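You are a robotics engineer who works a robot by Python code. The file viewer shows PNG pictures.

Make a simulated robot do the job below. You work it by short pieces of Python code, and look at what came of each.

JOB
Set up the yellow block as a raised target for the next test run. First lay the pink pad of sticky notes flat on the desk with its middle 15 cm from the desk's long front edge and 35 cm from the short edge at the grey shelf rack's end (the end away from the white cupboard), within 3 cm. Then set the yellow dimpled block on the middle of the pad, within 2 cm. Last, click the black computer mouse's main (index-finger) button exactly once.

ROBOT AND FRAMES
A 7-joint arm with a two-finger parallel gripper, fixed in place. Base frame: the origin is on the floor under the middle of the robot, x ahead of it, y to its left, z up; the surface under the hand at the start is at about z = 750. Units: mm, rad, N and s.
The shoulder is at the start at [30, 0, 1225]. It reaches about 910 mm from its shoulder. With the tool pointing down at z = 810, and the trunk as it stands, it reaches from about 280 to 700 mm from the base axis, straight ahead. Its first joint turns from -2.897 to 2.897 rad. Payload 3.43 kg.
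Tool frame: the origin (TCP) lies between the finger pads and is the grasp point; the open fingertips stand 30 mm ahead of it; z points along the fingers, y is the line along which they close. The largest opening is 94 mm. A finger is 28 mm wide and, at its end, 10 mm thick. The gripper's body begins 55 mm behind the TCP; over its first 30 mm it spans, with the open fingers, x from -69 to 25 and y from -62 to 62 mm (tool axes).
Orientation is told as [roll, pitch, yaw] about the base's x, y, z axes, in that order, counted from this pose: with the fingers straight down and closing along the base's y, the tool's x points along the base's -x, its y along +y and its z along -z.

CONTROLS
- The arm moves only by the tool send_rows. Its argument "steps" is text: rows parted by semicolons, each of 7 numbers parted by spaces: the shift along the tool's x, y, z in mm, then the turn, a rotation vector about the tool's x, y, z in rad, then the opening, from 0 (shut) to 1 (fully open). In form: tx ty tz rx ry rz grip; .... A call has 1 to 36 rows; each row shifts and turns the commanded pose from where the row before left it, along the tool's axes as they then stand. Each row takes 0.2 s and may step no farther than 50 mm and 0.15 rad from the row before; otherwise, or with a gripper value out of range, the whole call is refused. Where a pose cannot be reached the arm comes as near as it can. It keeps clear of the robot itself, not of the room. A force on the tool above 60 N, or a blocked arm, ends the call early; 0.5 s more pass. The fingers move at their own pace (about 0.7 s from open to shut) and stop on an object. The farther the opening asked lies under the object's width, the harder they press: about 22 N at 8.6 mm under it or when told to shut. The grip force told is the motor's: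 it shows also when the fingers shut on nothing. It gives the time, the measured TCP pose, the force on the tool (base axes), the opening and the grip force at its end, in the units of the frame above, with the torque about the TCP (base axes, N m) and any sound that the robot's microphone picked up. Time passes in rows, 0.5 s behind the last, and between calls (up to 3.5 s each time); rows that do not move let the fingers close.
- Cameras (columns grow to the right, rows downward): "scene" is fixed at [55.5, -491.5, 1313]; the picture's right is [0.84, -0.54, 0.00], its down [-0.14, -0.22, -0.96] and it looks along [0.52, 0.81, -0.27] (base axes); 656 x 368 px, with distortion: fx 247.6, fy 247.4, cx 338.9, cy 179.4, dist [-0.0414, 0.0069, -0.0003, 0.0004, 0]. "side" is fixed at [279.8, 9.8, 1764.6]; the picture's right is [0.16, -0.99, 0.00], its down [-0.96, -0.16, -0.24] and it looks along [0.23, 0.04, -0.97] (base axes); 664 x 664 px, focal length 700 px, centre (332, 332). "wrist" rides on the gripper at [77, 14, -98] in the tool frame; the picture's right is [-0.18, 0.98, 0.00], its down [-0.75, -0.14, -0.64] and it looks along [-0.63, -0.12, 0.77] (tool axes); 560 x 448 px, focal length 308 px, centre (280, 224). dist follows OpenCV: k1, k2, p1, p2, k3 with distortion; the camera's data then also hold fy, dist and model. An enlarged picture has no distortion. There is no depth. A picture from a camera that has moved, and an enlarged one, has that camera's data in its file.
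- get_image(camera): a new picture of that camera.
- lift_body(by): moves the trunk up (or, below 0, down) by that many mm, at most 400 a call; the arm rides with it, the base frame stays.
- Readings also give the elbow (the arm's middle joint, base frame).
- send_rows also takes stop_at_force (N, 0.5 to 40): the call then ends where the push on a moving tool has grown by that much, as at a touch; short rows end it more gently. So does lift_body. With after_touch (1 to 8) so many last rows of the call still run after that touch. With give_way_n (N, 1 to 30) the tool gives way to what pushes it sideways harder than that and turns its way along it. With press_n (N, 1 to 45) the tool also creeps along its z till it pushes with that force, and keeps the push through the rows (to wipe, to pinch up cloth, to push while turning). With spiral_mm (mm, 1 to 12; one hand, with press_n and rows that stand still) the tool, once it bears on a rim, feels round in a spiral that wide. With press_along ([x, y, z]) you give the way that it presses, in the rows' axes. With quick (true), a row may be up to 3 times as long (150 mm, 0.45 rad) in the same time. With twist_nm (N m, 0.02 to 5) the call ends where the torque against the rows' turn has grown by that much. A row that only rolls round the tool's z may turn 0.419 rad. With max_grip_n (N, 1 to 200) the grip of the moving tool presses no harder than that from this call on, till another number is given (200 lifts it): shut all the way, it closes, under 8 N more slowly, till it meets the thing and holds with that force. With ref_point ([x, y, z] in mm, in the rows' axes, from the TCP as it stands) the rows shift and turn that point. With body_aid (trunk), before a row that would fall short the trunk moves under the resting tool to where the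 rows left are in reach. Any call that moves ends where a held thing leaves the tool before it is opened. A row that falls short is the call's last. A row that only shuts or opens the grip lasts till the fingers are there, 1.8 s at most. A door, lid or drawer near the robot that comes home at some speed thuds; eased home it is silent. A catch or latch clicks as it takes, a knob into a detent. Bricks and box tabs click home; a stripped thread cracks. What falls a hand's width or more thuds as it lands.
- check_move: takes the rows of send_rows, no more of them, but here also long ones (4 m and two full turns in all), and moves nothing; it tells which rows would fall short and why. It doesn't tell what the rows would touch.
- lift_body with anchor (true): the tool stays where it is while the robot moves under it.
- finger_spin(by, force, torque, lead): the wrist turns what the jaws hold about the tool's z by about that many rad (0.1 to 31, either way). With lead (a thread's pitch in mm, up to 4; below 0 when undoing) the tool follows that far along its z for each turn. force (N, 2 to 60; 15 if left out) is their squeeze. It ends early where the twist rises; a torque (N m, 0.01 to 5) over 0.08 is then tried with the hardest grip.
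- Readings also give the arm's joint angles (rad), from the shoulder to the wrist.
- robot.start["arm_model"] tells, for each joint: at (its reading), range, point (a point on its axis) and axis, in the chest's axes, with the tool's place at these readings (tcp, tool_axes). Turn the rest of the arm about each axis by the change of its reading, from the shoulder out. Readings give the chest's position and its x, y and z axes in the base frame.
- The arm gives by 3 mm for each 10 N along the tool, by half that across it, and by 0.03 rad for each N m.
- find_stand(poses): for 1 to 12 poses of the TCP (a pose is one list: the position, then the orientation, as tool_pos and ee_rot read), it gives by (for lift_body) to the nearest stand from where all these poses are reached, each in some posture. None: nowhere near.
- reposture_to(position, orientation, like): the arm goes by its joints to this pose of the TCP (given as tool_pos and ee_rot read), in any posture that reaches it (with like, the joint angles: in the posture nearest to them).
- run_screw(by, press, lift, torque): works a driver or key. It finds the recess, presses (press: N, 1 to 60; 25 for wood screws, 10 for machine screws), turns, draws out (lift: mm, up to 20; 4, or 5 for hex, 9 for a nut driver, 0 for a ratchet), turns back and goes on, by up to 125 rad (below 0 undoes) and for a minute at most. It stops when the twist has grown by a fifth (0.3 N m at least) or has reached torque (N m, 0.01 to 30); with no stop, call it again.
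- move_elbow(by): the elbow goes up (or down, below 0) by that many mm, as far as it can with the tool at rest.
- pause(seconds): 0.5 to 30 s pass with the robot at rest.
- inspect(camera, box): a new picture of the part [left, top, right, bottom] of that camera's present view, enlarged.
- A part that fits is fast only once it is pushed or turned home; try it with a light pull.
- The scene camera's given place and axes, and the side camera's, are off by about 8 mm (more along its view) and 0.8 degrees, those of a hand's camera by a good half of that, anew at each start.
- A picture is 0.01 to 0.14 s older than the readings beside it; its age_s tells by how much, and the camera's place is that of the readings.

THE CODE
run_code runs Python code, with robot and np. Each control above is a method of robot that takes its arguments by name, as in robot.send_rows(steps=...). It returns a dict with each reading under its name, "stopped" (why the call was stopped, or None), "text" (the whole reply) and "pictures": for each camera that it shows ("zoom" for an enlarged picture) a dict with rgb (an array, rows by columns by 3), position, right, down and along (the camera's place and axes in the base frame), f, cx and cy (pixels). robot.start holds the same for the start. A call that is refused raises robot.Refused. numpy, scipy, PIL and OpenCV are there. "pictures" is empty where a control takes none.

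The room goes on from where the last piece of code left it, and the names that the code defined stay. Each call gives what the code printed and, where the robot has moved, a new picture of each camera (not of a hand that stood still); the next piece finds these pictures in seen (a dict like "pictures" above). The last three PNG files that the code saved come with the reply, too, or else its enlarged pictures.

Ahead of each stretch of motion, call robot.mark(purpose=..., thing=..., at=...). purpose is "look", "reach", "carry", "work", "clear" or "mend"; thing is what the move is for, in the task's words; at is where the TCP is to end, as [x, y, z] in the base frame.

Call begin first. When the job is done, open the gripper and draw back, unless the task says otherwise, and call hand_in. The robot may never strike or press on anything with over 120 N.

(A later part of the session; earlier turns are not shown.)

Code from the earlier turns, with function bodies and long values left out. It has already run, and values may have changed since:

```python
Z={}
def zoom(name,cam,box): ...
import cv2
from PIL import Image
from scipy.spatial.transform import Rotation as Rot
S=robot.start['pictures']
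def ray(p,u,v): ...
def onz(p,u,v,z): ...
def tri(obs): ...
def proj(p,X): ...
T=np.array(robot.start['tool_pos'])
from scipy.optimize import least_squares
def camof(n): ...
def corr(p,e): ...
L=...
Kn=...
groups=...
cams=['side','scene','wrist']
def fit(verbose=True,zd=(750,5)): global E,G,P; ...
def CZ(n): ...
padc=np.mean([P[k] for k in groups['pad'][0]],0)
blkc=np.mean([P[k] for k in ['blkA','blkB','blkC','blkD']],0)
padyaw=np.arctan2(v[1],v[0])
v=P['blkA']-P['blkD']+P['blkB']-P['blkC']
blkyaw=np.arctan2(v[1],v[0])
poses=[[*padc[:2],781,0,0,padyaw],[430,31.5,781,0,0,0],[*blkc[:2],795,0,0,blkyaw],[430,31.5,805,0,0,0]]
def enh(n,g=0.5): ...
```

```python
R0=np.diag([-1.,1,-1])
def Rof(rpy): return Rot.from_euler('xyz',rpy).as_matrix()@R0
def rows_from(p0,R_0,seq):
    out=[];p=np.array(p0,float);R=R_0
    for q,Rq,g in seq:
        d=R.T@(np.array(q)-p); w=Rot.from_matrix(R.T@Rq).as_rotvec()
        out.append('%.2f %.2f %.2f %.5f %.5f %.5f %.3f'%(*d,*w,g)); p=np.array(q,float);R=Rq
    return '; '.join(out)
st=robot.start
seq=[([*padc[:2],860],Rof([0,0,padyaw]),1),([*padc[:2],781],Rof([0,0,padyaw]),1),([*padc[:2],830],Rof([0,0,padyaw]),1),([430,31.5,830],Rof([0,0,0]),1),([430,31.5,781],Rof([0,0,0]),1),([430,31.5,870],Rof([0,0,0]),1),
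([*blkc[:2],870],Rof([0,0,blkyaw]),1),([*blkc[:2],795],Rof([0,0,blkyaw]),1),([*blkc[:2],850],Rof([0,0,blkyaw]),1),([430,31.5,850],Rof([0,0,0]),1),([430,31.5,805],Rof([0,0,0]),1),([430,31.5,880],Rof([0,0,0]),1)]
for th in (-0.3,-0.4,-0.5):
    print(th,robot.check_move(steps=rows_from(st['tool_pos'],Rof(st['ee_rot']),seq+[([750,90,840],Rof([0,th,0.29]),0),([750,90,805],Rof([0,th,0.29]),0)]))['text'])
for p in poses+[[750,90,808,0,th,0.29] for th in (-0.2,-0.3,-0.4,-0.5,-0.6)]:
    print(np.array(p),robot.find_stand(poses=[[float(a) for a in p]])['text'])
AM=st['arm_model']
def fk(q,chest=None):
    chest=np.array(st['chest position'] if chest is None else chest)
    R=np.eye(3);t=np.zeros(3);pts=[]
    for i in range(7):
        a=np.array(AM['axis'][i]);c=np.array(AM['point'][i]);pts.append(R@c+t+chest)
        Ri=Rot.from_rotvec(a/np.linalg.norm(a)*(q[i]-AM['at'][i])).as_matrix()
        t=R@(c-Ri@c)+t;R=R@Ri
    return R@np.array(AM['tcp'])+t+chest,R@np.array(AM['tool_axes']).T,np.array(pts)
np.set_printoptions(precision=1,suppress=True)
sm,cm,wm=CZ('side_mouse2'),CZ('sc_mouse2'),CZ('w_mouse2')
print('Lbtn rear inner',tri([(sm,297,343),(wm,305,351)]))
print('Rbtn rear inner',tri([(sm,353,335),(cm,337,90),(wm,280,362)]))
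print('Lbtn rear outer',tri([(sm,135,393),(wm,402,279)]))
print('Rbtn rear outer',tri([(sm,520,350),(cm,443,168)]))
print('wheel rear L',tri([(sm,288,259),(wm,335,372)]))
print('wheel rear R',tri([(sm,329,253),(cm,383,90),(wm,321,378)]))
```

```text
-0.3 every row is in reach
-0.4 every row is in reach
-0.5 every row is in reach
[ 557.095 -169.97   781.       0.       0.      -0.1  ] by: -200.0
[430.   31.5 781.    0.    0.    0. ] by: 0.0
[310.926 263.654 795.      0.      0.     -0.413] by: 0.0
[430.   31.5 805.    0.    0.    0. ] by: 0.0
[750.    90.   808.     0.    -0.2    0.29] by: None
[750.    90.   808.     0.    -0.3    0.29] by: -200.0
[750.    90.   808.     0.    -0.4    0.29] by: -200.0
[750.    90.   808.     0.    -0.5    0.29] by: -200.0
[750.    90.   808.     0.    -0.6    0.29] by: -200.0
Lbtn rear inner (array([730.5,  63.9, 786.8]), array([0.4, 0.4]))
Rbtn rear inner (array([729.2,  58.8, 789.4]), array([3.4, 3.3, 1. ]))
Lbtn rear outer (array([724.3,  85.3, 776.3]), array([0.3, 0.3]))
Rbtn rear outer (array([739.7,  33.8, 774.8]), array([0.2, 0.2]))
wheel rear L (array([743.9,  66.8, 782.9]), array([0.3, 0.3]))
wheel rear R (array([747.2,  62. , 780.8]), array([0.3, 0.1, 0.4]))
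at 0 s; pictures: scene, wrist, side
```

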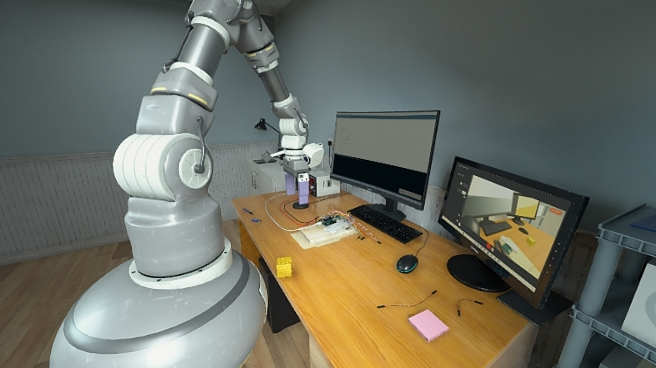

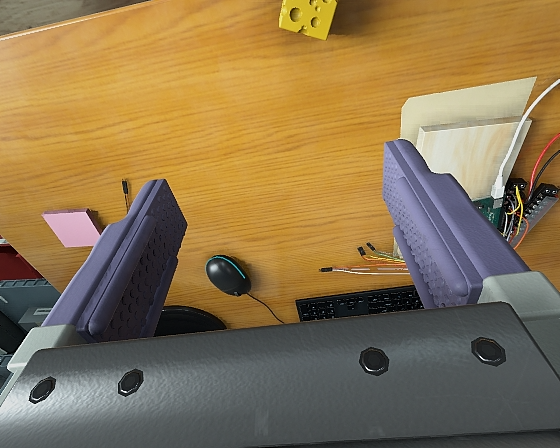

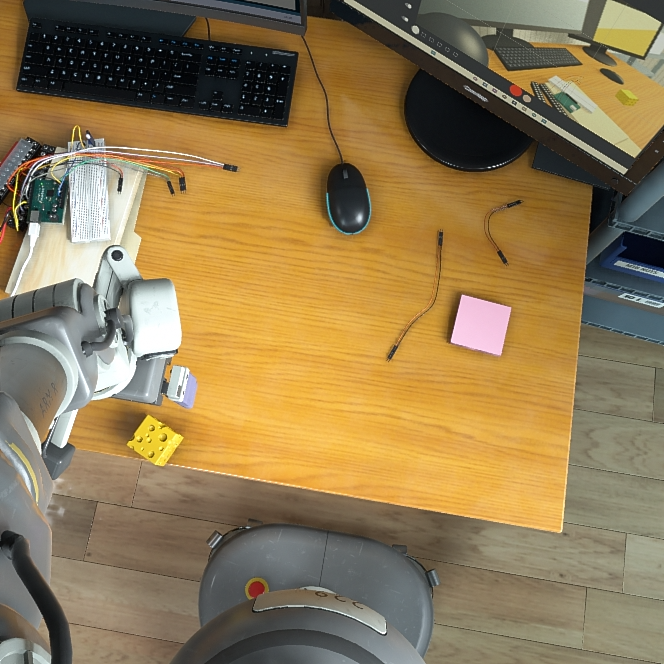

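```python
from scipy.spatial.transform import Slerp
from scipy.special import comb
CMD={'p':np.array(st['tool_pos'],float),'R':Rof(st['ee_rot']),'g':1.0}
def bez(ctrl,n=400):
    c=np.array(ctrl,float);k=len(c)-1;t=np.linspace(0,1,n)[:,None]
    return sum(comb(k,i)*t**i*(1-t)**(k-i)*c[i] for i in range(k+1))
def plan(ctrl,R1=None,g1=None,vmax=42,ramp=3,rspan=(0,0.9),gspan=(0,0.8),pts=None):
    if pts is None: pts=bez([CMD['p']]+list(ctrl))
    s=np.r_[0,np.cumsum(np.linalg.norm(np.diff(pts,axis=0),axis=1))];Ltot=s[-1]
    R1=CMD['R'] if R1 is None else R1; g1=CMD['g'] if g1 is None else g1
    sl=Slerp([0,1],Rot.from_matrix([CMD['R'],R1]))
    for n in range(1,37):
        i=np.arange(n)+0.5;w=np.minimum(1,np.minimum(i,n-i)/ramp);w=np.sin(w*np.pi/2);w/=w.sum()
        if w.max()*Ltot<=vmax: break
    seq=[]
    sm_=lambda u,a,b:(lambda x:x*x*(3-2*x))(np.clip((u-a)/(b-a),0,1))
    for u in np.clip(np.cumsum(w),0,1):
        p=np.array([np.interp(u*Ltot,s,pts[:,j]) for j in range(3)])
        seq.append((p,sl(sm_(u,*rspan)).as_matrix(),CMD['g']+(g1-CMD['g'])*sm_(u,*gspan)))
    return seq
def run(seq,**kw):
    global last
    last=robot.send_rows(steps=rows_from(CMD['p'],CMD['R'],seq),**kw)
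    CMD['p'],CMD['R'],CMD['g']=np.array(seq[-1][0],float),seq[-1][1],seq[-1][2]
    print(last['text']);print('aim',CMD['p'],'stopped',last['stopped'])
    return last
print('monitor corner',tri([(CZ('side_edgeR'),526,276),(CZ('sc_cornerFar'),306,102)]))
tgt=np.array([*padc[:2],825])
seq=plan([[480,-20,1020],[*padc[:2],930],tgt],Rof([0,0,padyaw]))
print(len(seq),robot.check_move(steps=rows_from(CMD['p'],CMD['R'],seq))['text'])
robot.mark(purpose='reach',thing='pink pad of sticky notes',at=[float(padc[0]),float(padc[1]),782.0])
run(seq)
```

```text
monitor corner (array([ 759.7, -340.5,  836.4]), array([0.3, 0.3]))
15 every row is in reach
t: 3.5
tool_pos: [557.0, -172.3, 826.8]
ee_rot: [0.004, -0.002, -0.098]
wrist_force: [-0.2, -0.3, -0.7]
ft_torque: [-0.01, 0.02, 0.01]
grip_width: 93.9
finger_force: 0.1
joint angles: [0.258, 1.244, -0.087, 1.386, 0.175, 0.518, -0.34]
elbow: [373.9, -95.1, 1305.4]
joints allow a turn about the tool's z of: [3.84, -3.491]
trunk travel left (down, up): [-234.0, 356.0]
chest position: [-0.8, 0.4, 1225.0]
chest axes: [[1.0, 0.0, -0.0003], [0.0, 1.0, 0.0001], [0.0003, -0.0001, 1.0]]
aim [ 557.1 -170.   825. ] stopped None
at 4 s; pictures: scene, wrist, side
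```

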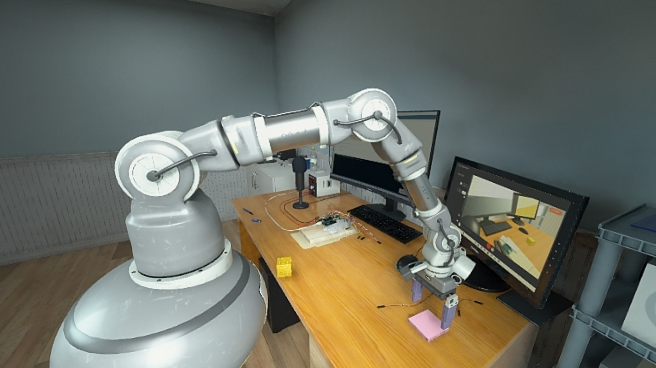

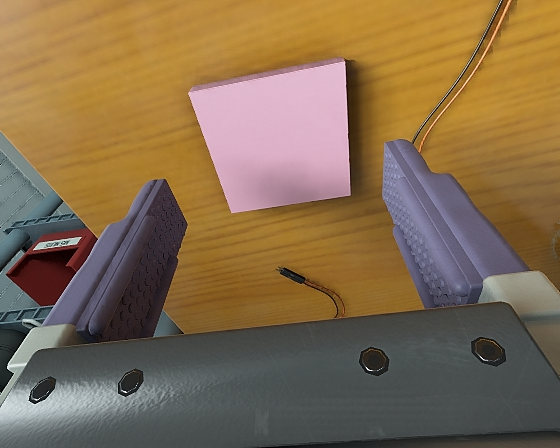

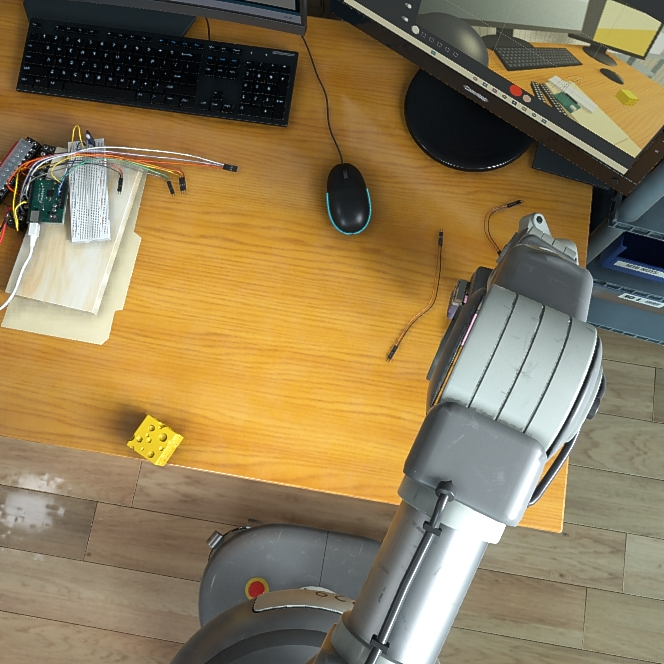

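```python
zoom('w_pad2','wrist',[160,45,380,221])
zoom('sc_tips2','scene',[385,280,495,342])
for k in ['padFL','padFR','padNR','padNL','padNRb','padNLb']: print(k,proj(CZ('w_pad2'),P[k]))
print(Z['w_pad2']['position'],seen['wrist']['position'])
Rm=Rof(last['ee_rot']);Tm=np.array(last['tool_pos'])
for dx in(-14,14):
    for dy in (48,-58): print(dx,dy,proj(CZ('sc_tips2'),Tm+Rm@[dx,dy,28.9]))
```

```text
w_pad2 2.55 times; it has an f, cx and cy of its own (448, 560, 3)
sc_tips2 5.61 times; it has an f, cx and cy of its own (373, 656, 3)
padFL [486.7 379.7]
padFR [182.4 426.4]
padNR [ 70.8 118.5]
padNL [471.5  37.3]
padNRb [ 81.3 103.7]
padNLb [460.6  26.8]
[ 482.7 -150.1  924.5] [ 482.7 -150.1  924.5]
-14 48 [214.  113.2]
-14 -58 [392.9 272.9]
14 48 [171.9 131.8]
14 -58 [348.1 297.6]
at 4 s; pictures: 051_zoom.png, 052_zoom.png
```

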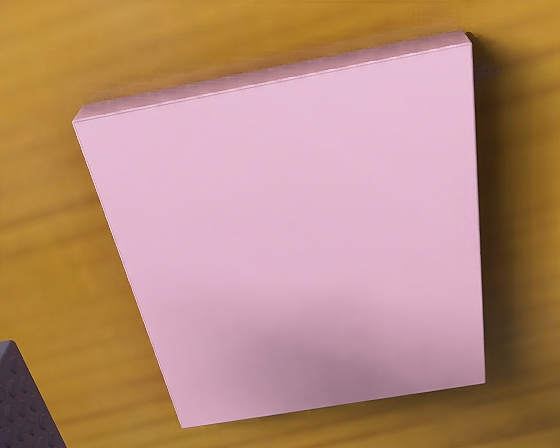

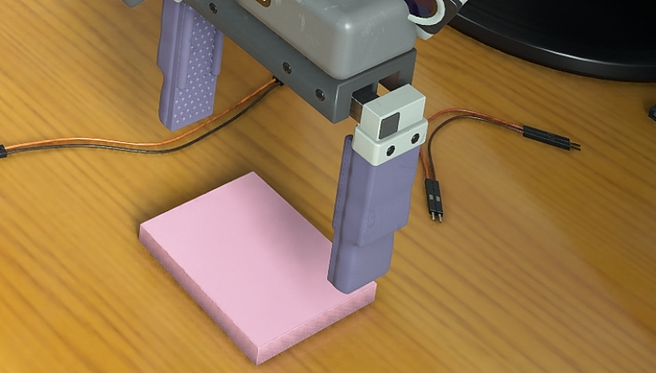

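```python
def sync():
    CMD['p']=np.array(last['tool_pos'],float);CMD['R']=Rof(last['ee_rot'])
sync()
Rp=Rof([0,0,padyaw]); tgt=np.array([557.5,-170,781.5])
seq=plan([[557.5,-170,810],tgt],Rp,vmax=16,ramp=2)
print(len(seq))
run(seq)
err=np.array(last['tool_pos'])-tgt
if np.abs(err).max()<2.0 and np.linalg.norm(last['wrist_force'])<4:
    run([(tgt,Rp,0.0)],max_grip_n=15)
```

```text
5
t: 4.9
tool_pos: [559.0, -167.8, 782.5]
ee_rot: [-0.005, 0.004, -0.1]
wrist_force: [-0.4, -0.1, 0.0]
ft_torque: [0.0, -0.01, 0.03]
grip_width: 93.9
finger_force: 0.0
joint angles: [0.25, 1.356, -0.089, 1.299, 0.175, 0.496, -0.325]
elbow: [381.1, -91.4, 1264.4]
joints allow a turn about the tool's z of: [3.84, -3.491]
trunk travel left (down, up): [-234.0, 356.0]
chest position: [-0.8, 0.5, 1225.0]
chest axes: [[1.0, 0.0, -0.0003], [0.0, 1.0, 0.0], [0.0003, 0.0, 1.0]]
aim [ 557.5 -170.   781.5] stopped None
at 5 s; pictures: scene, wrist, side
```

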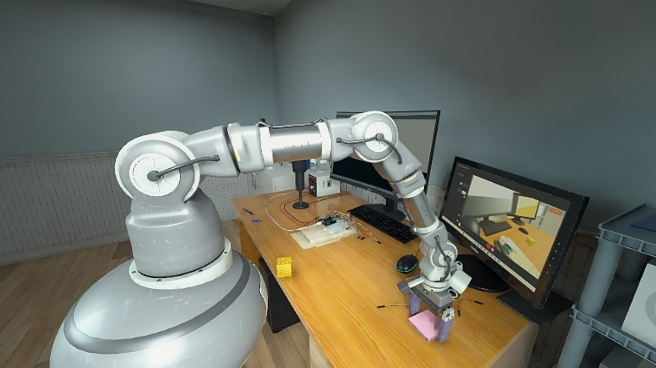

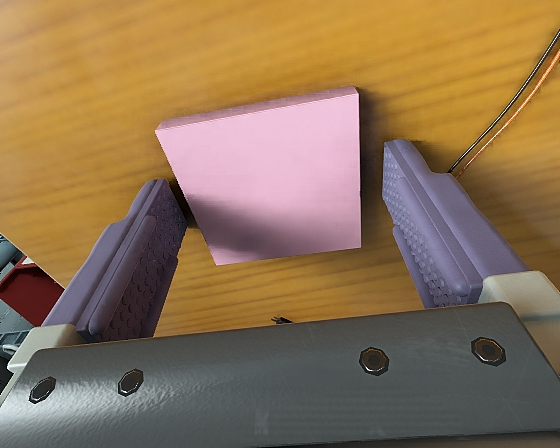

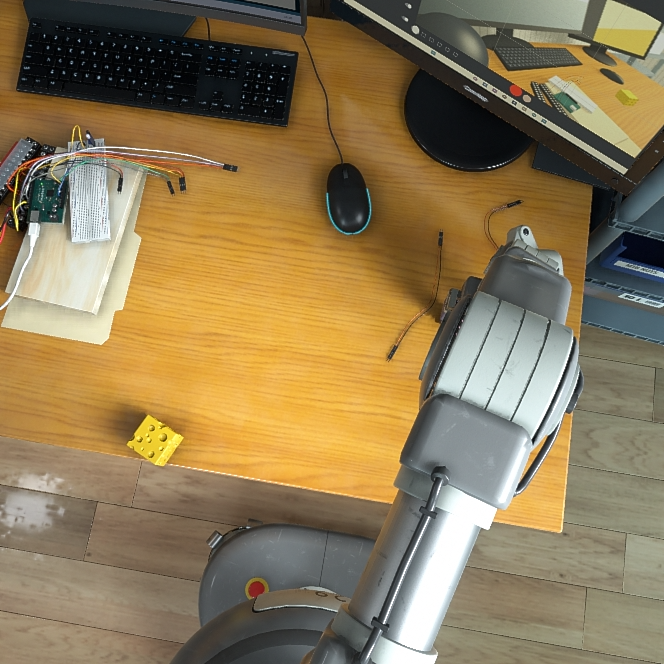

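```python
CMD['p']=np.array([557.6,-167.7,779.7]);CMD['R']=Rof([-0.004,0.002,-0.102])
run([(CMD['p'],CMD['R'],0.0)],max_grip_n=15)
zoom('sc_g1','scene',[385,290,485,347])
```

```text
t: 6.3
tool_pos: [556.8, -168.9, 782.0]
ee_rot: [-0.006, -0.002, -0.1]
wrist_force: [0.3, -0.5, -0.4]
mean force: [0.08, -0.21, 0.29]
ft_torque: [0.0, 0.01, 0.01]
grip_width: 75.1
finger_force: 14.5
joint angles: [0.25, 1.354, -0.089, 1.309, 0.175, 0.482, -0.325]
elbow: [381.1, -94.5, 1266.2]
joints allow a turn about the tool's z of: [3.84, -3.491]
trunk travel left (down, up): [-234.0, 356.0]
chest position: [-0.9, 0.4, 1225.0]
chest axes: [[1.0, 0.0, -0.0003], [0.0, 1.0, 0.0001], [0.0003, -0.0001, 1.0]]
aim [ 557.6 -167.7  779.7] stopped None
sc_g1 6.09 times; it has an f, cx and cy of its own (373, 656, 3)
at 6 s; pictures: scene, wrist, side, 056_zoom.png
```

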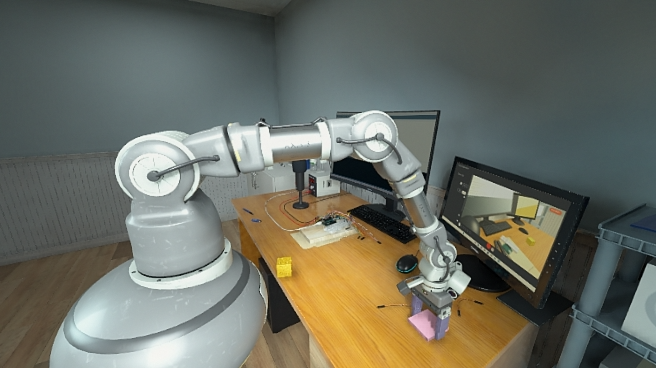

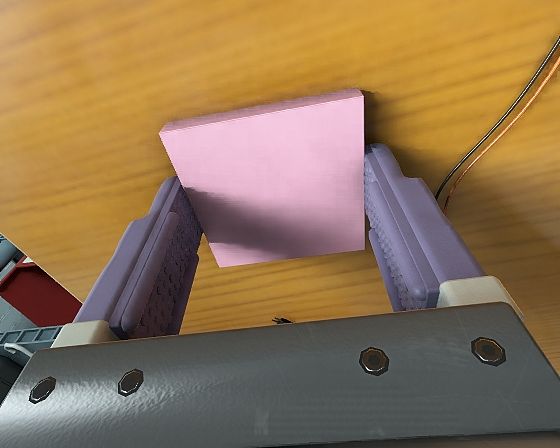

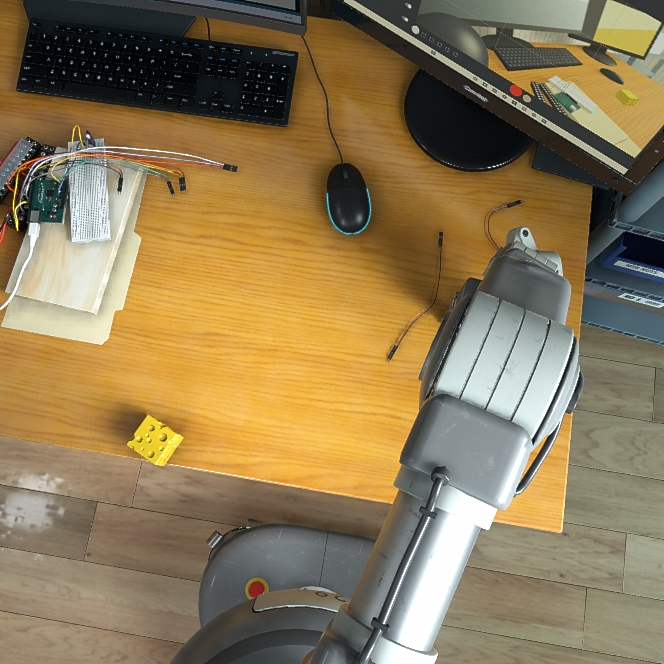

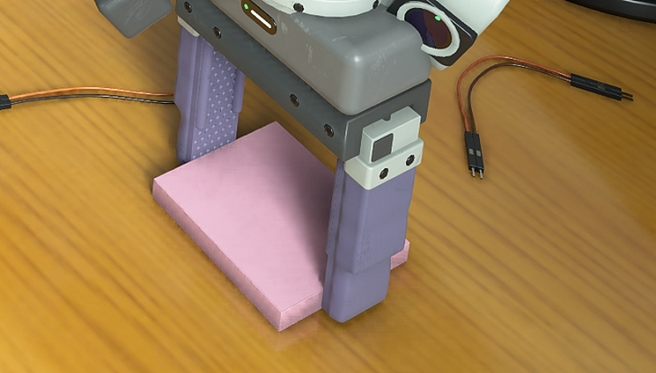

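```python
robot.mark(purpose='carry',thing='pink pad of sticky notes',at=[430.0,31.5,782.0])
p=CMD['p'];Rq=Rof([-0.004,0.0,0.0])
seq=plan([[p[0],p[1],850],[p[0]-20,p[1]+30,850],[440,15,850],[430,31.5,850],[430,31.5,790]],Rq,vmax=34,ramp=3)
print(len(seq),[s[0] for s in seq])
run(seq)
if last['stopped'] is None and last['grip_width']>70:
    run([(np.array([430,31.5,z]),Rq,0.0) for z in (787,784.5,782.5,781,780)],stop_at_force=3)
```

```text
12 [array([ 557.5, -167.5,  787.7]), array([ 555. , -163.8,  809. ]), array([ 543.9, -146.6,  830. ]), array([ 528. , -122. ,  839.7]), array([511.4, -96.3, 844.1]), array([494.8, -70.3, 845.8]), array([478.1, -44.2, 845.6]), array([461.5, -18.2, 843.1]), array([445.3,   7.3, 836.5]), array([432.8,  27.1, 819.1]), array([430.1,  31.3, 798. ]), array([430. ,  31.5, 790. ])]
t: 9.2
tool_pos: [431.2, 31.5, 791.9]
ee_rot: [-0.001, 0.0, 0.001]
wrist_force: [0.2, 0.5, -1.3]
ft_torque: [0.01, 0.0, 0.0]
grip_width: 75.1
finger_force: 14.0
joint angles: [-0.093, 1.175, -0.014, 1.927, 0.25, 0.04, -0.162]
elbow: [376.2, 34.3, 1331.6]
joints allow a turn about the tool's z of: [4.189, -4.363]
trunk travel left (down, up): [-234.0, 356.0]
chest position: [-0.8, 0.5, 1225.0]
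chest axes: [[1.0, 0.0, -0.0003], [0.0, 1.0, 0.0], [0.0003, 0.0, 1.0]]
aim [430.   31.5 790. ] stopped None
t: 10.6
tool_pos: [429.6, 30.6, 781.3]
ee_rot: [-0.001, 0.0, 0.001]
wrist_force: [-0.4, 0.9, -0.4]
ft_torque: [-0.01, 0.05, -0.01]
grip_width: 75.1
finger_force: 14.6
joint angles: [-0.087, 1.201, -0.01, 1.911, 0.248, 0.031, -0.164]
elbow: [382.4, 30.8, 1321.6]
joints allow a turn about the tool's z of: [4.189, -4.363]
trunk travel left (down, up): [-234.0, 356.0]
chest position: [-0.8, 0.6, 1225.0]
chest axes: [[1.0, 0.0, -0.0003], [0.0, 1.0, 0.0], [0.0003, 0.0, 1.0]]
aim [430.   31.5 780. ] stopped None
at 11 s; pictures: scene, wrist, side
```

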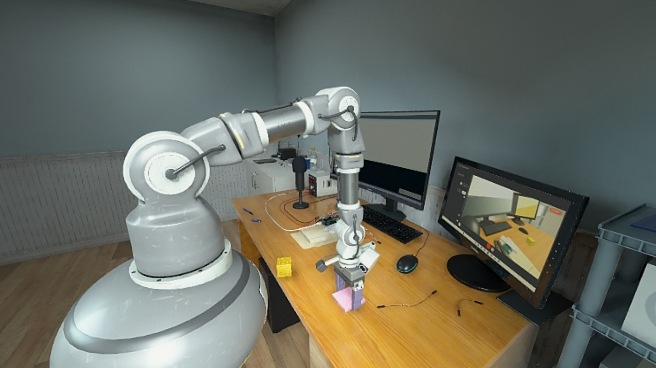

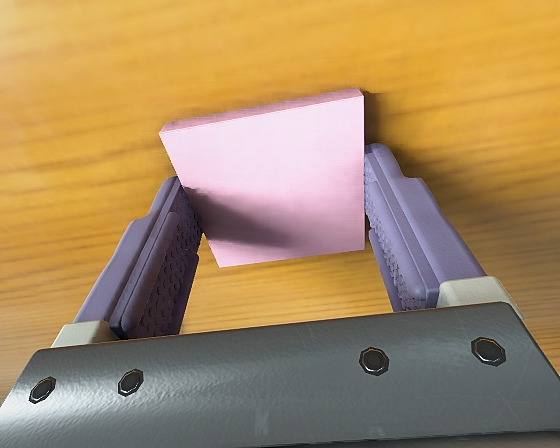

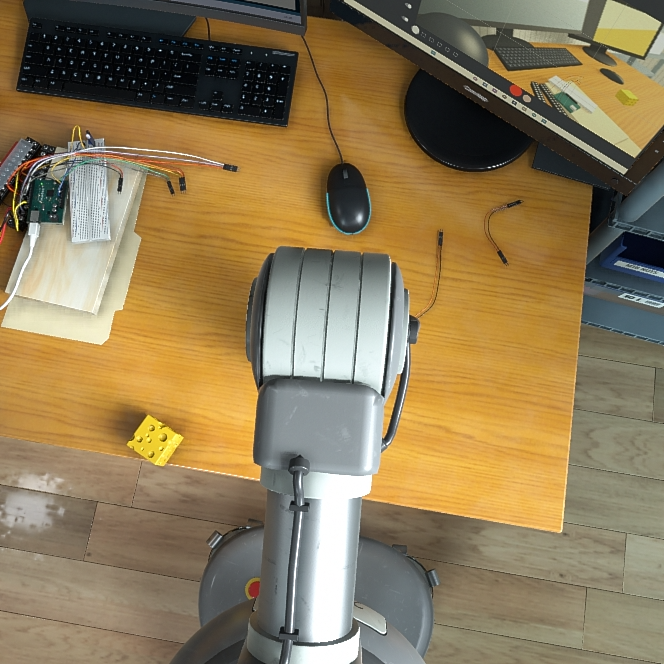

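```python
robot.mark(purpose='clear',thing='pink pad of sticky notes',at=[430.0,31.5,781.0])
run([(CMD['p'],CMD['R'],1.0)])
if last['grip_width']>90:
    Rb=Rof([0,0,blkyaw]);p=CMD['p']
    seq=plan([[p[0],p[1],870],[p[0]-10,p[1]+20,890],[blkc[0]+15,blkc[1]-30,895],[*blkc[:2],895],[*blkc[:2],850]],Rb,vmax=40,ramp=2.5,rspan=(0.12,0.9))
    print(len(seq),[s[0] for s in seq]);ck=robot.check_move(steps=rows_from(CMD['p'],CMD['R'],seq))['text'];print(ck)
    if 'every row' in ck:
        robot.mark(purpose='reach',thing='yellow dimpled block',at=[float(blkc[0]),float(blkc[1]),795.0])
        run(seq)
```

```text
t: 11.3
tool_pos: [429.9, 30.5, 781.0]
ee_rot: [-0.003, 0.0, 0.001]
wrist_force: [-0.4, 0.0, 0.2]
mean force: [0.03, 0.15, 0.33]
ft_torque: [-0.03, 0.0, 0.0]
grip_width: 94.0
finger_force: 0.0
joint angles: [-0.089, 1.203, -0.012, 1.908, 0.248, 0.033, -0.164]
elbow: [382.9, 32.3, 1319.4]
joints allow a turn about the tool's z of: [4.189, -4.363]
trunk travel left (down, up): [-234.0, 356.0]
chest position: [-0.9, 0.5, 1225.0]
chest axes: [[1.0, 0.0, -0.0003], [0.0, 1.0, 0.0], [0.0003, 0.0, 1.0]]
aim [430.   31.5 780. ] stopped None
11 [array([429.9,  31.7, 791.4]), array([428.1,  35.3, 821. ]), array([419.2,  52.7, 851.7]), array([404.5,  81.3, 869.6]), array([388.2, 113. , 879.3]), array([371.5, 145.5, 884.7]), array([354.6, 178.3, 887.1]), array([337.8, 211.2, 886.6]), array([321.2, 243.5, 880.4]), array([311.5, 262.5, 861.3]), array([310.9, 263.7, 850. ])]
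every row is in reach
t: 14.0
tool_pos: [310.5, 262.5, 851.8]
ee_rot: [-0.005, -0.002, -0.417]
wrist_force: [0.5, 0.7, -0.5]
ft_torque: [0.0, 0.0, 0.01]
grip_width: 94.0
finger_force: 0.0
joint angles: [-0.82, 1.002, -0.072, 2.082, 0.73, 0.082, 0.469]
elbow: [255.0, 240.2, 1388.4]
joints allow a turn about the tool's z of: [3.142, -5.411]
trunk travel left (down, up): [-234.0, 356.0]
chest position: [-0.8, 0.7, 1225.0]
chest axes: [[1.0, 0.0, -0.0003], [0.0, 1.0, -0.0002], [0.0003, 0.0002, 1.0]]
aim [310.9 263.7 850. ] stopped None
at 14 s; pictures: scene, wrist, side
```

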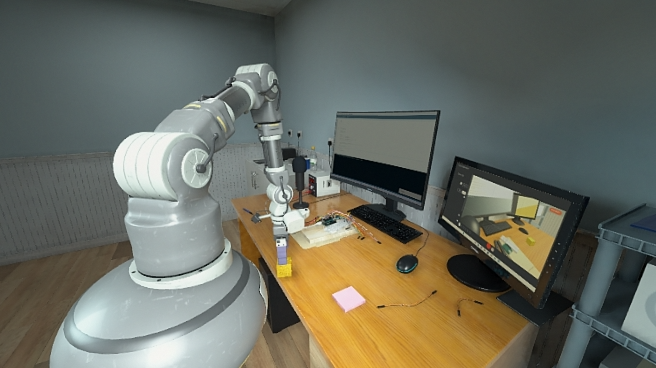

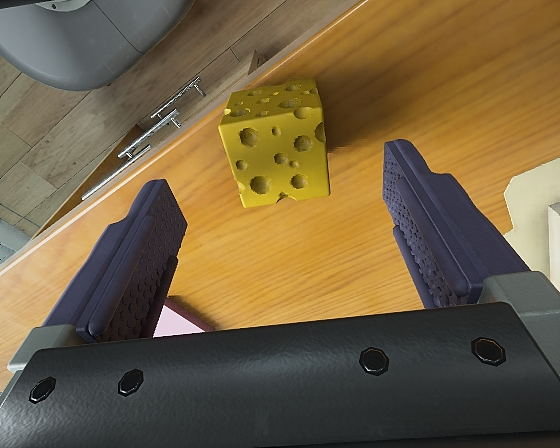

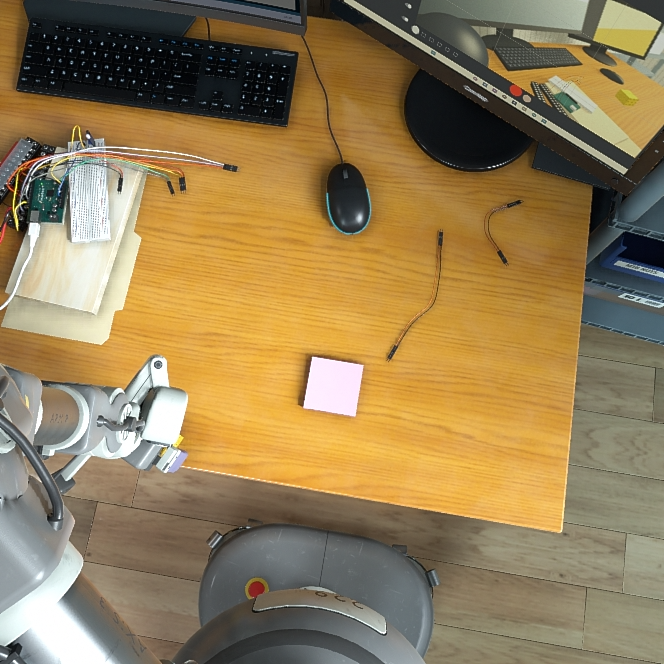

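```python
zoom('side_pad3','side',[280,332,390,442])
zoom('w_blk2','wrist',[175,62,375,222])
def quad(mask):
    cs,_=cv2.findContours(mask.astype(np.uint8),cv2.RETR_EXTERNAL,cv2.CHAIN_APPROX_NONE);c=max(cs,key=cv2.contourArea)
    return cv2.approxPolyDP(c,0.03*cv2.arcLength(c,True),True)[:,0,:]
a=Z['side_pad3']['rgb'].astype(int);q=quad((a[...,2]>200)&(a[...,0]>200))
pp=np.array([onz(CZ('side_pad3'),u+.5,v+.5,G[2]) for u,v in q]);pad2=pp.mean(0);print(pp,pad2,'from front',pad2[0]-280.3,'from end',pad2[1]+318.5)
for k in ['blkA','blkB','blkC','blkD','dimp1','dimp2']: print(k,proj(CZ('w_blk2'),P[k]))
wc=corr(seen['wrist'],E['wrist']);print('edge',onz(wc,362,0,750),onz(wc,0,272,750))
```

```text
side_pad3 6.04 times; it has an f, cx and cy of its own (664, 664, 3)
w_blk2 2.80 times; it has an f, cx and cy of its own (448, 560, 3)
[[467.9  68.7 759.7]
 [392.7  68.7 759.7]
 [391.8  -6.6 759.7]
 [467.8  -7.  759.7]] [430.1  30.9 759.7] from front 149.77219918608228 from end 349.43055588741294
blkA [434.4 379.8]
blkB [194.6 416.3]
blkC [118.7 186. ]
blkD [409.4 133.4]
dimp1 [241.4 348.4]
dimp2 [349.6 338.5]
edge [280.7 334.8 750. ] [280.4 -29.4 750. ]
at 14 s; pictures: 065_zoom.png, 066_zoom.png
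```

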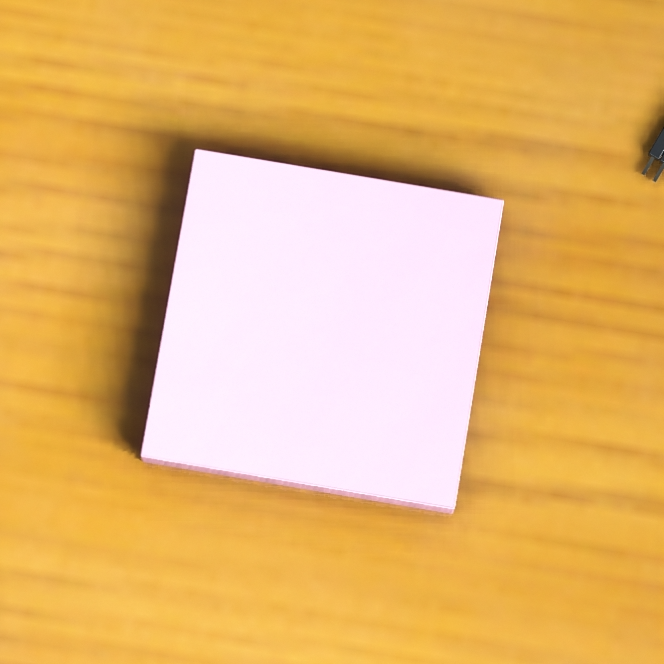

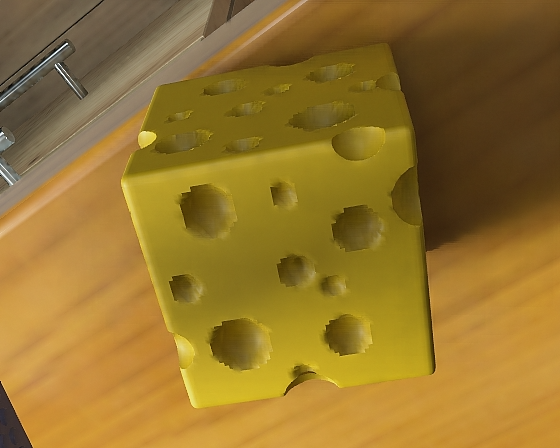

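```python
tgt=np.array([*blkc[:2],794.])
seq=plan([tgt],Rb,g1=0.78,vmax=20,ramp=2,gspan=(0,1))
run(seq)
if np.abs(np.array(last['tool_pos'])-tgt).max()<4 and np.linalg.norm(last['wrist_force'])<4:
    run([(tgt,Rb,0.0)],max_grip_n=15)
zoom('sc_g2','scene',[235,235,335,292])
```

```text
t: 15.3
tool_pos: [309.9, 263.0, 794.5]
ee_rot: [0.002, -0.003, -0.415]
wrist_force: [-0.2, 1.1, -0.8]
ft_torque: [0.01, -0.02, -0.03]
grip_width: 74.8
finger_force: 0.0
joint angles: [-0.747, 1.159, 0.007, 1.99, 0.716, -0.014, 0.449]
elbow: [286.5, 237.5, 1339.7]
joints allow a turn about the tool's z of: [3.491, -5.76]
trunk travel left (down, up): [-234.0, 356.0]
chest position: [-1.0, 0.7, 1225.0]
chest axes: [[1.0, 0.0, -0.0002], [0.0, 1.0, -0.0001], [0.0002, 0.0001, 1.0]]
aim [310.9 263.7 794. ] stopped None
t: 16.7
tool_pos: [310.1, 262.5, 794.5]
ee_rot: [0.002, -0.003, -0.415]
wrist_force: [1.2, 0.4, 0.0]
mean force: [0.06, 0.18, 0.19]
ft_torque: [0.02, -0.01, -0.01]
grip_width: 53.5
finger_force: 13.9
joint angles: [-0.745, 1.159, 0.007, 1.99, 0.714, -0.014, 0.449]
elbow: [286.5, 237.5, 1339.7]
joints allow a turn about the tool's z of: [3.491, -5.76]
trunk travel left (down, up): [-234.0, 356.0]
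chest position: [-1.0, 0.7, 1225.0]
chest axes: [[1.0, 0.0, -0.0002], [0.0, 1.0, -0.0002], [0.0002, 0.0002, 1.0]]
aim [310.9 263.7 794. ] stopped None
sc_g2 6.34 times; it has an f, cx and cy of its own (373, 656, 3)
at 17 s; pictures: scene, wrist, side, 069_zoom.png
```

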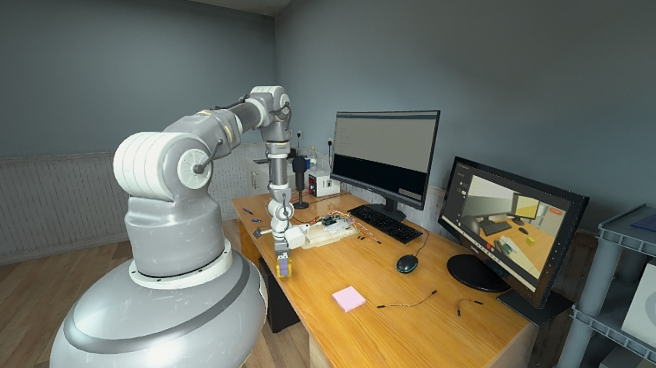

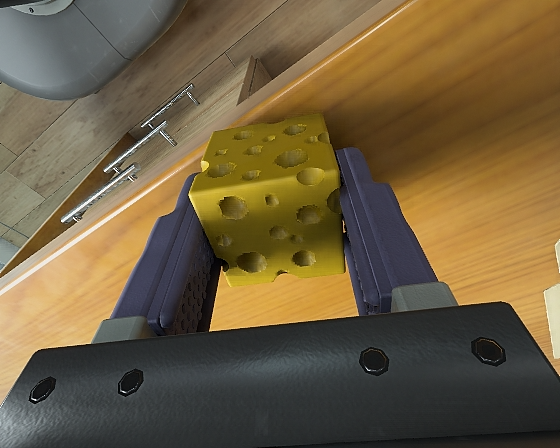

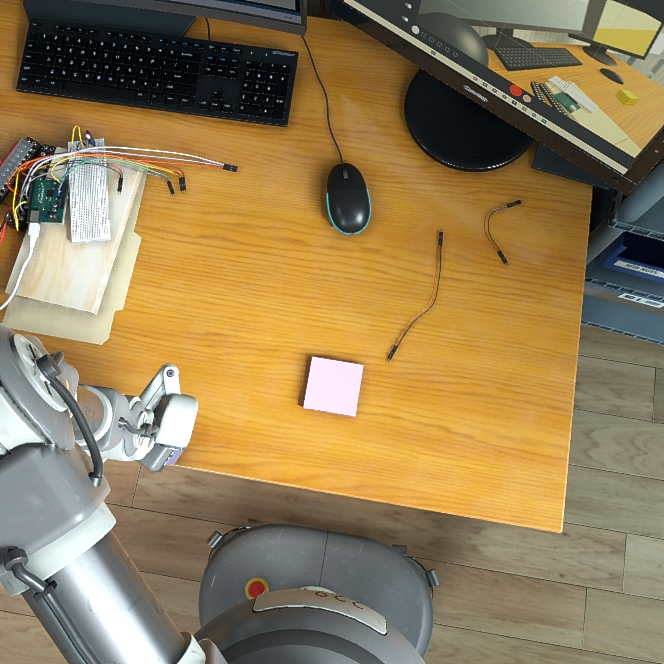

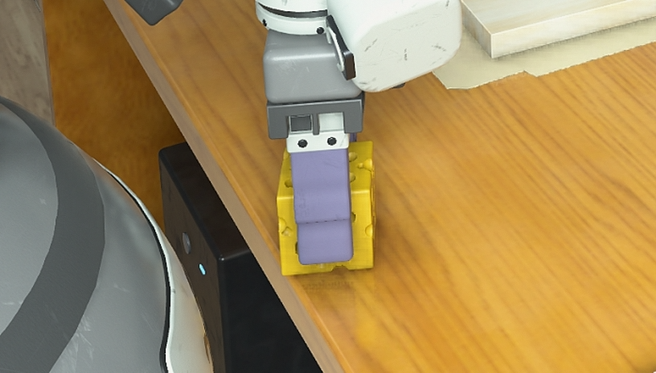

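```python
zoom('w_g2','wrist',[150,100,400,300])
zoom('w_g2R','wrist',[290,140,410,236])
for k in ['blkA','blkB','blkC','blkD','dimp1','dimp2']: print(k,proj(CZ('w_g2'),P[k]))
```

```text
w_g2 2.24 times; it has an f, cx and cy of its own (448, 560, 3)
w_g2R 4.67 times; it has an f, cx and cy of its own (448, 560, 3)
blkA [437.8 397.4]
blkB [179.1 429.7]
blkC [ 81.1 219.5]
blkD [420. 166.]
dimp1 [227.7 370.7]
dimp2 [346.4 361.6]
at 17 s; pictures: 071_zoom.png, 072_zoom.png
```

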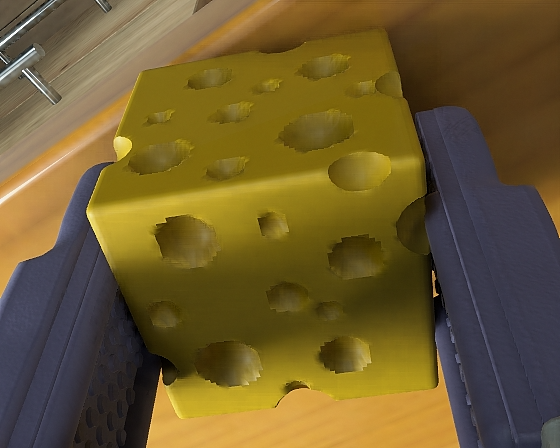

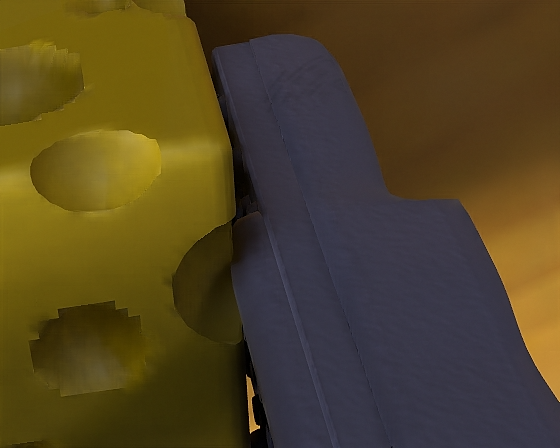

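```python
robot.mark(purpose='carry',thing='yellow dimpled block',at=[430.5,31.0,804.5])
p=CMD['p'];Rq=Rof([0,0,0]);tx,ty=430.8,31.4
seq=plan([[p[0],p[1],860],[p[0]+15,p[1]-30,865],[tx-10,ty+20,865],[tx,ty,865],[tx,ty,814]],Rq,vmax=32,ramp=3,rspan=(0.08,0.9))
print(len(seq));ck=robot.check_move(steps=rows_from(CMD['p'],CMD['R'],seq))['text'];print(ck)
run(seq)
w=robot.inspect(camera='wrist',box=[150,100,400,300])['pictures']['zoom']
def ymask(a):
    h=cv2.cvtColor(a,cv2.COLOR_RGB2HSV);return (h[...,0]>=24)&(h[...,0]<=34)&(h[...,1]>150)
m0,m1=ymask(Z['w_g2']['rgb']),ymask(w['rgb']);iou=(m0&m1).sum()/(m0|m1).sum();print('iou',iou)
if last['stopped'] is None and last['grip_width']>52 and iou>0.85:
    run([(np.array([tx,ty,z]),Rq,0.0) for z in (810.5,807.5,805.5,804,803)],stop_at_force=3)
zoom('sc_p2','scene',[300,262,400,319])
```

```text
13
every row is in reach
t: 20.0
tool_pos: [429.8, 30.8, 815.8]
ee_rot: [-0.001, -0.005, -0.007]
wrist_force: [0.5, -0.7, -0.4]
ft_torque: [-0.01, 0.02, 0.0]
grip_width: 53.5
finger_force: 14.4
joint angles: [-0.087, 1.108, -0.014, 1.972, 0.188, 0.058, -0.099]
elbow: [371.8, 28.9, 1352.5]
joints allow a turn about the tool's z of: [4.189, -4.363]
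trunk travel left (down, up): [-234.0, 356.0]
chest position: [-0.8, 0.5, 1225.0]
chest axes: [[1.0, 0.0, -0.0003], [0.0, 1.0, 0.0], [0.0003, 0.0, 1.0]]
aim [430.8  31.4 814. ] stopped None
iou 0.8139289979372489
sc_p2 6.34 times; it has an f, cx and cy of its own (373, 656, 3)
at 20 s; pictures: scene, wrist, side, 075_zoom.png, 076_zoom.png
```

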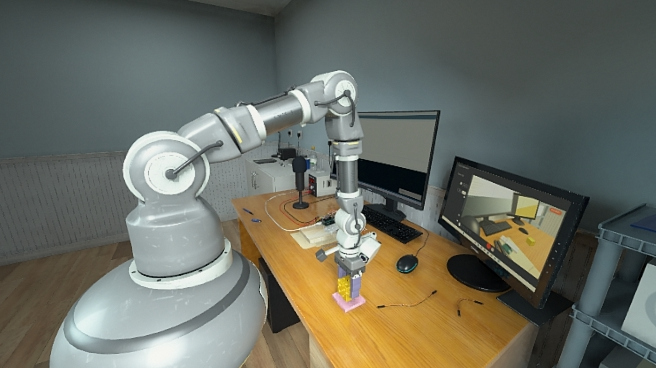

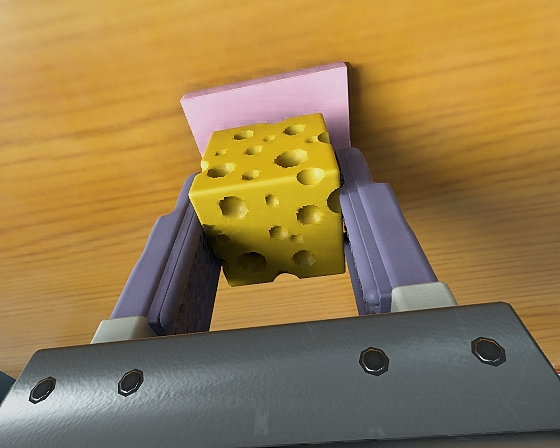

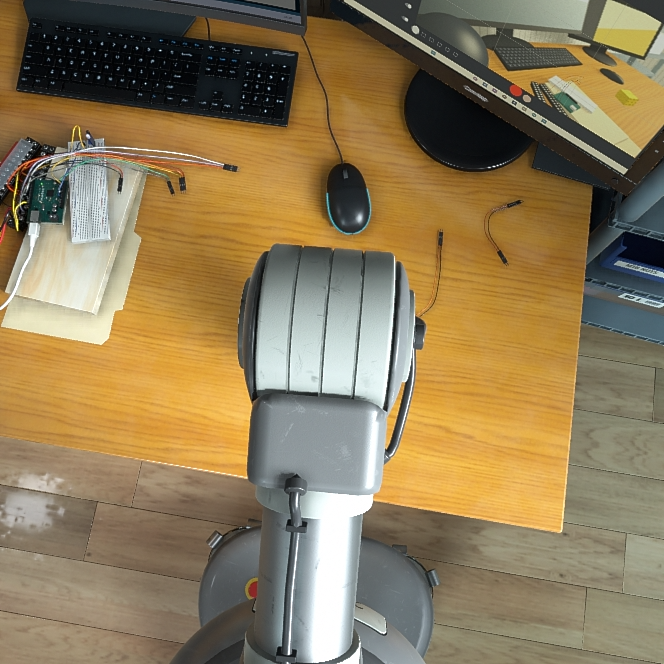

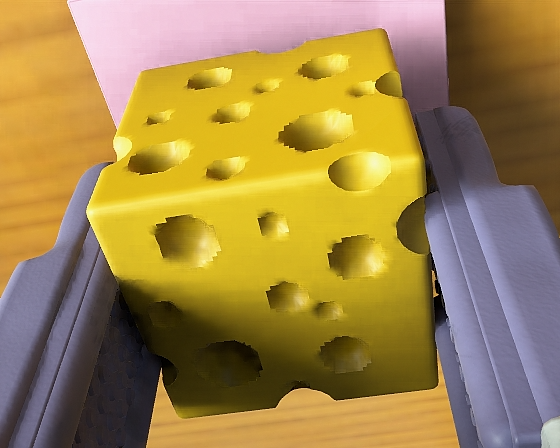

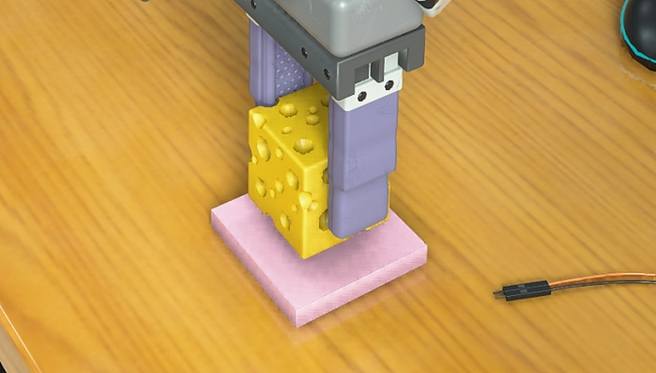

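```python
run([(np.array([tx,ty,z]),Rq,0.0) for z in (810.5,807.5,805.5,804,802.7)],stop_at_force=3)
zoom('sc_p2','scene',[300,262,400,319])
```

```text
t: 21.4
tool_pos: [431.6, 29.6, 804.4]
ee_rot: [0.001, -0.003, 0.001]
wrist_force: [-0.2, 0.5, 0.2]
ft_torque: [0.01, 0.02, 0.04]
grip_width: 53.5
finger_force: 13.8
joint angles: [-0.084, 1.138, -0.01, 1.953, 0.185, 0.047, -0.105]
elbow: [376.5, 28.1, 1343.6]
joints allow a turn about the tool's z of: [4.189, -4.363]
trunk travel left (down, up): [-234.0, 356.0]
chest position: [-0.8, 0.5, 1225.0]
chest axes: [[1.0, 0.0, -0.0003], [0.0, 1.0, 0.0], [0.0003, 0.0, 1.0]]
aim [430.8  31.4 802.7] stopped None
sc_p2 6.34 times; it has an f, cx and cy of its own (373, 656, 3)
at 21 s; pictures: scene, wrist, side, 079_zoom.png
```

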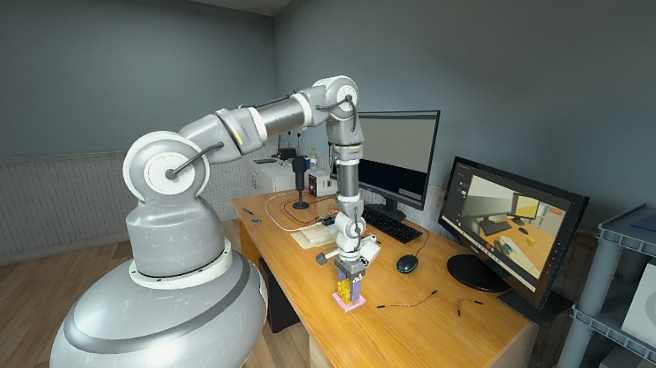

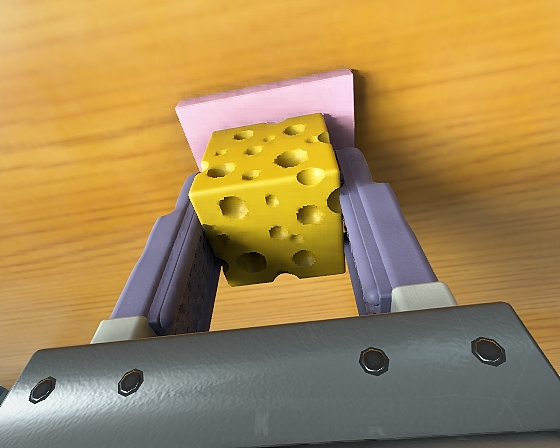

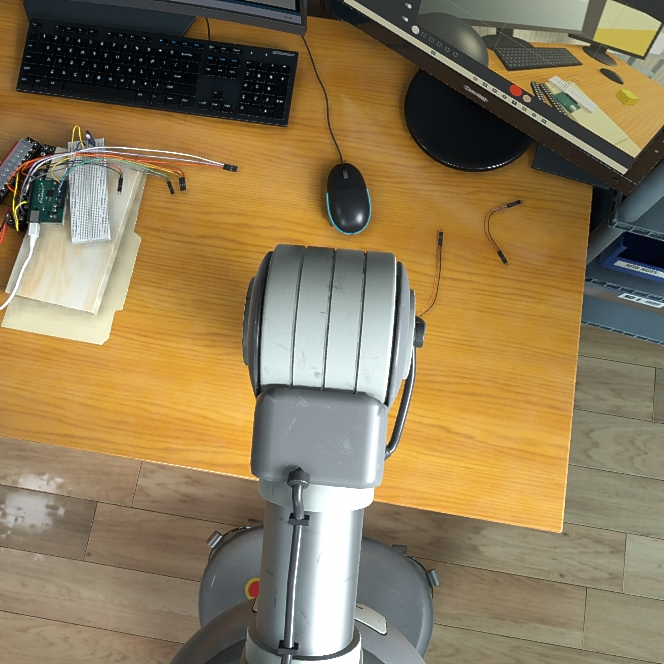

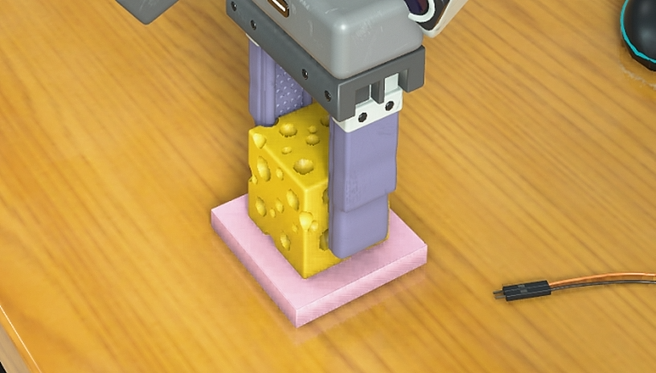

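```python
m0_=(P['cyanL']+P['cyanR'])/2; lv=P['cyanL']-P['cyanR'];lv[2]=0;lv/=np.linalg.norm(lv);hv=np.array([lv[1],-lv[0],0]);myaw=np.arctan2(hv[1],hv[0])
def mouse(u,v,z): q=m0_+u*hv+v*lv;q[2]=z;return q
def tomouse(X): d=X-m0_;return np.array([d@hv,d@lv,X[2]])
Rm=Rof([0,-0.45,myaw]);ct=np.array([12.5,-7.5,29])
hover=mouse(23,12.5,796)-Rm@ct;print(myaw,hover)
robot.mark(purpose='clear',thing='yellow dimpled block',at=[431.0,31.0,804.0])
run([(CMD['p'],CMD['R'],0.85)])
if last['grip_width']>72:
    p=CMD['p']
    seq=plan([[p[0],p[1],890],[p[0]+15,p[1],900],[hover[0]-60,hover[1]-8,875],[hover[0]-5,hover[1],870],hover],Rm,g1=0.0,vmax=40,ramp=3,rspan=(0.18,0.9),gspan=(0.3,0.8))
    print(len(seq),[(s[0],round(s[2],2)) for s in seq]);ck=robot.check_move(steps=rows_from(CMD['p'],CMD['R'],seq+[(hover-[0,0,25],Rm,0)]))['text'];print(ck)
    if 'every row' in ck:
        robot.mark(purpose='reach',thing="black computer mouse's main button",at=[float(a) for a in hover])
        run(seq)
```

```text
0.29368197542683994 [745.4  85.  827.6]
t: 22.1
tool_pos: [431.8, 29.6, 804.1]
ee_rot: [0.001, -0.003, 0.001]
wrist_force: [0.0, -0.9, -1.0]
mean force: [0.15, 0.26, 0.1]
ft_torque: [0.0, 0.0, -0.01]
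grip_width: 79.9
finger_force: 0.0
joint angles: [-0.084, 1.138, -0.01, 1.951, 0.183, 0.049, -0.105]
elbow: [376.8, 29.0, 1343.9]
joints allow a turn about the tool's z of: [4.189, -4.363]
trunk travel left (down, up): [-234.0, 356.0]
chest position: [-0.9, 0.5, 1225.0]
chest axes: [[1.0, 0.0, -0.0003], [0.0, 1.0, 0.0], [0.0003, 0.0, 1.0]]
aim [430.8  31.4 802.7] stopped None
12 [(array([430.9,  31.4, 812.8]), np.float64(0.85)), (array([434.4,  31.8, 840.3]), np.float64(0.85)), (array([457.9,  35.6, 868.3]), np.float64(0.85)), (array([495. ,  41.9, 878.7]), np.float64(0.85)), (array([533.5,  48.7, 881.4]), np.float64(0.76)), (array([572.1,  55.5, 880.7]), np.float64(0.55)), (array([610.6,  62.3, 877.9]), np.float64(0.3)), (array([648.9,  69.1, 873.3]), np.float64(0.08)), (array([686.9,  75.7, 866.4]), np.float64(0.0)), (array([722.5,  81.7, 855.1]), np.float64(0.0)), (array([742.8,  84.8, 837.3]), np.float64(0.0)), (array([745.4,  85. , 827.6]), np.float64(0.0))]
every row is in reach
t: 25.1
tool_pos: [745.5, 86.1, 829.6]
ee_rot: [-0.005, -0.45, 0.294]
wrist_force: [0.2, 0.5, -0.1]
ft_torque: [-0.01, -0.02, 0.02]
grip_width: 10.2
finger_force: 0.1
joint angles: [-0.073, 1.473, 0.051, 0.876, 0.124, 0.354, -0.333]
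elbow: [394.1, 31.5, 1222.5]
joints allow a turn about the tool's z of: [3.84, -3.316]
trunk travel left (down, up): [-234.0, 356.0]
chest position: [-0.8, 0.6, 1224.6]
chest axes: [[1.0, 0.0, -0.0003], [0.0, 1.0, -0.0001], [0.0003, 0.0001, 1.0]]
aim [745.4  85.  827.6] stopped None
at 25 s; pictures: scene, wrist, side
```

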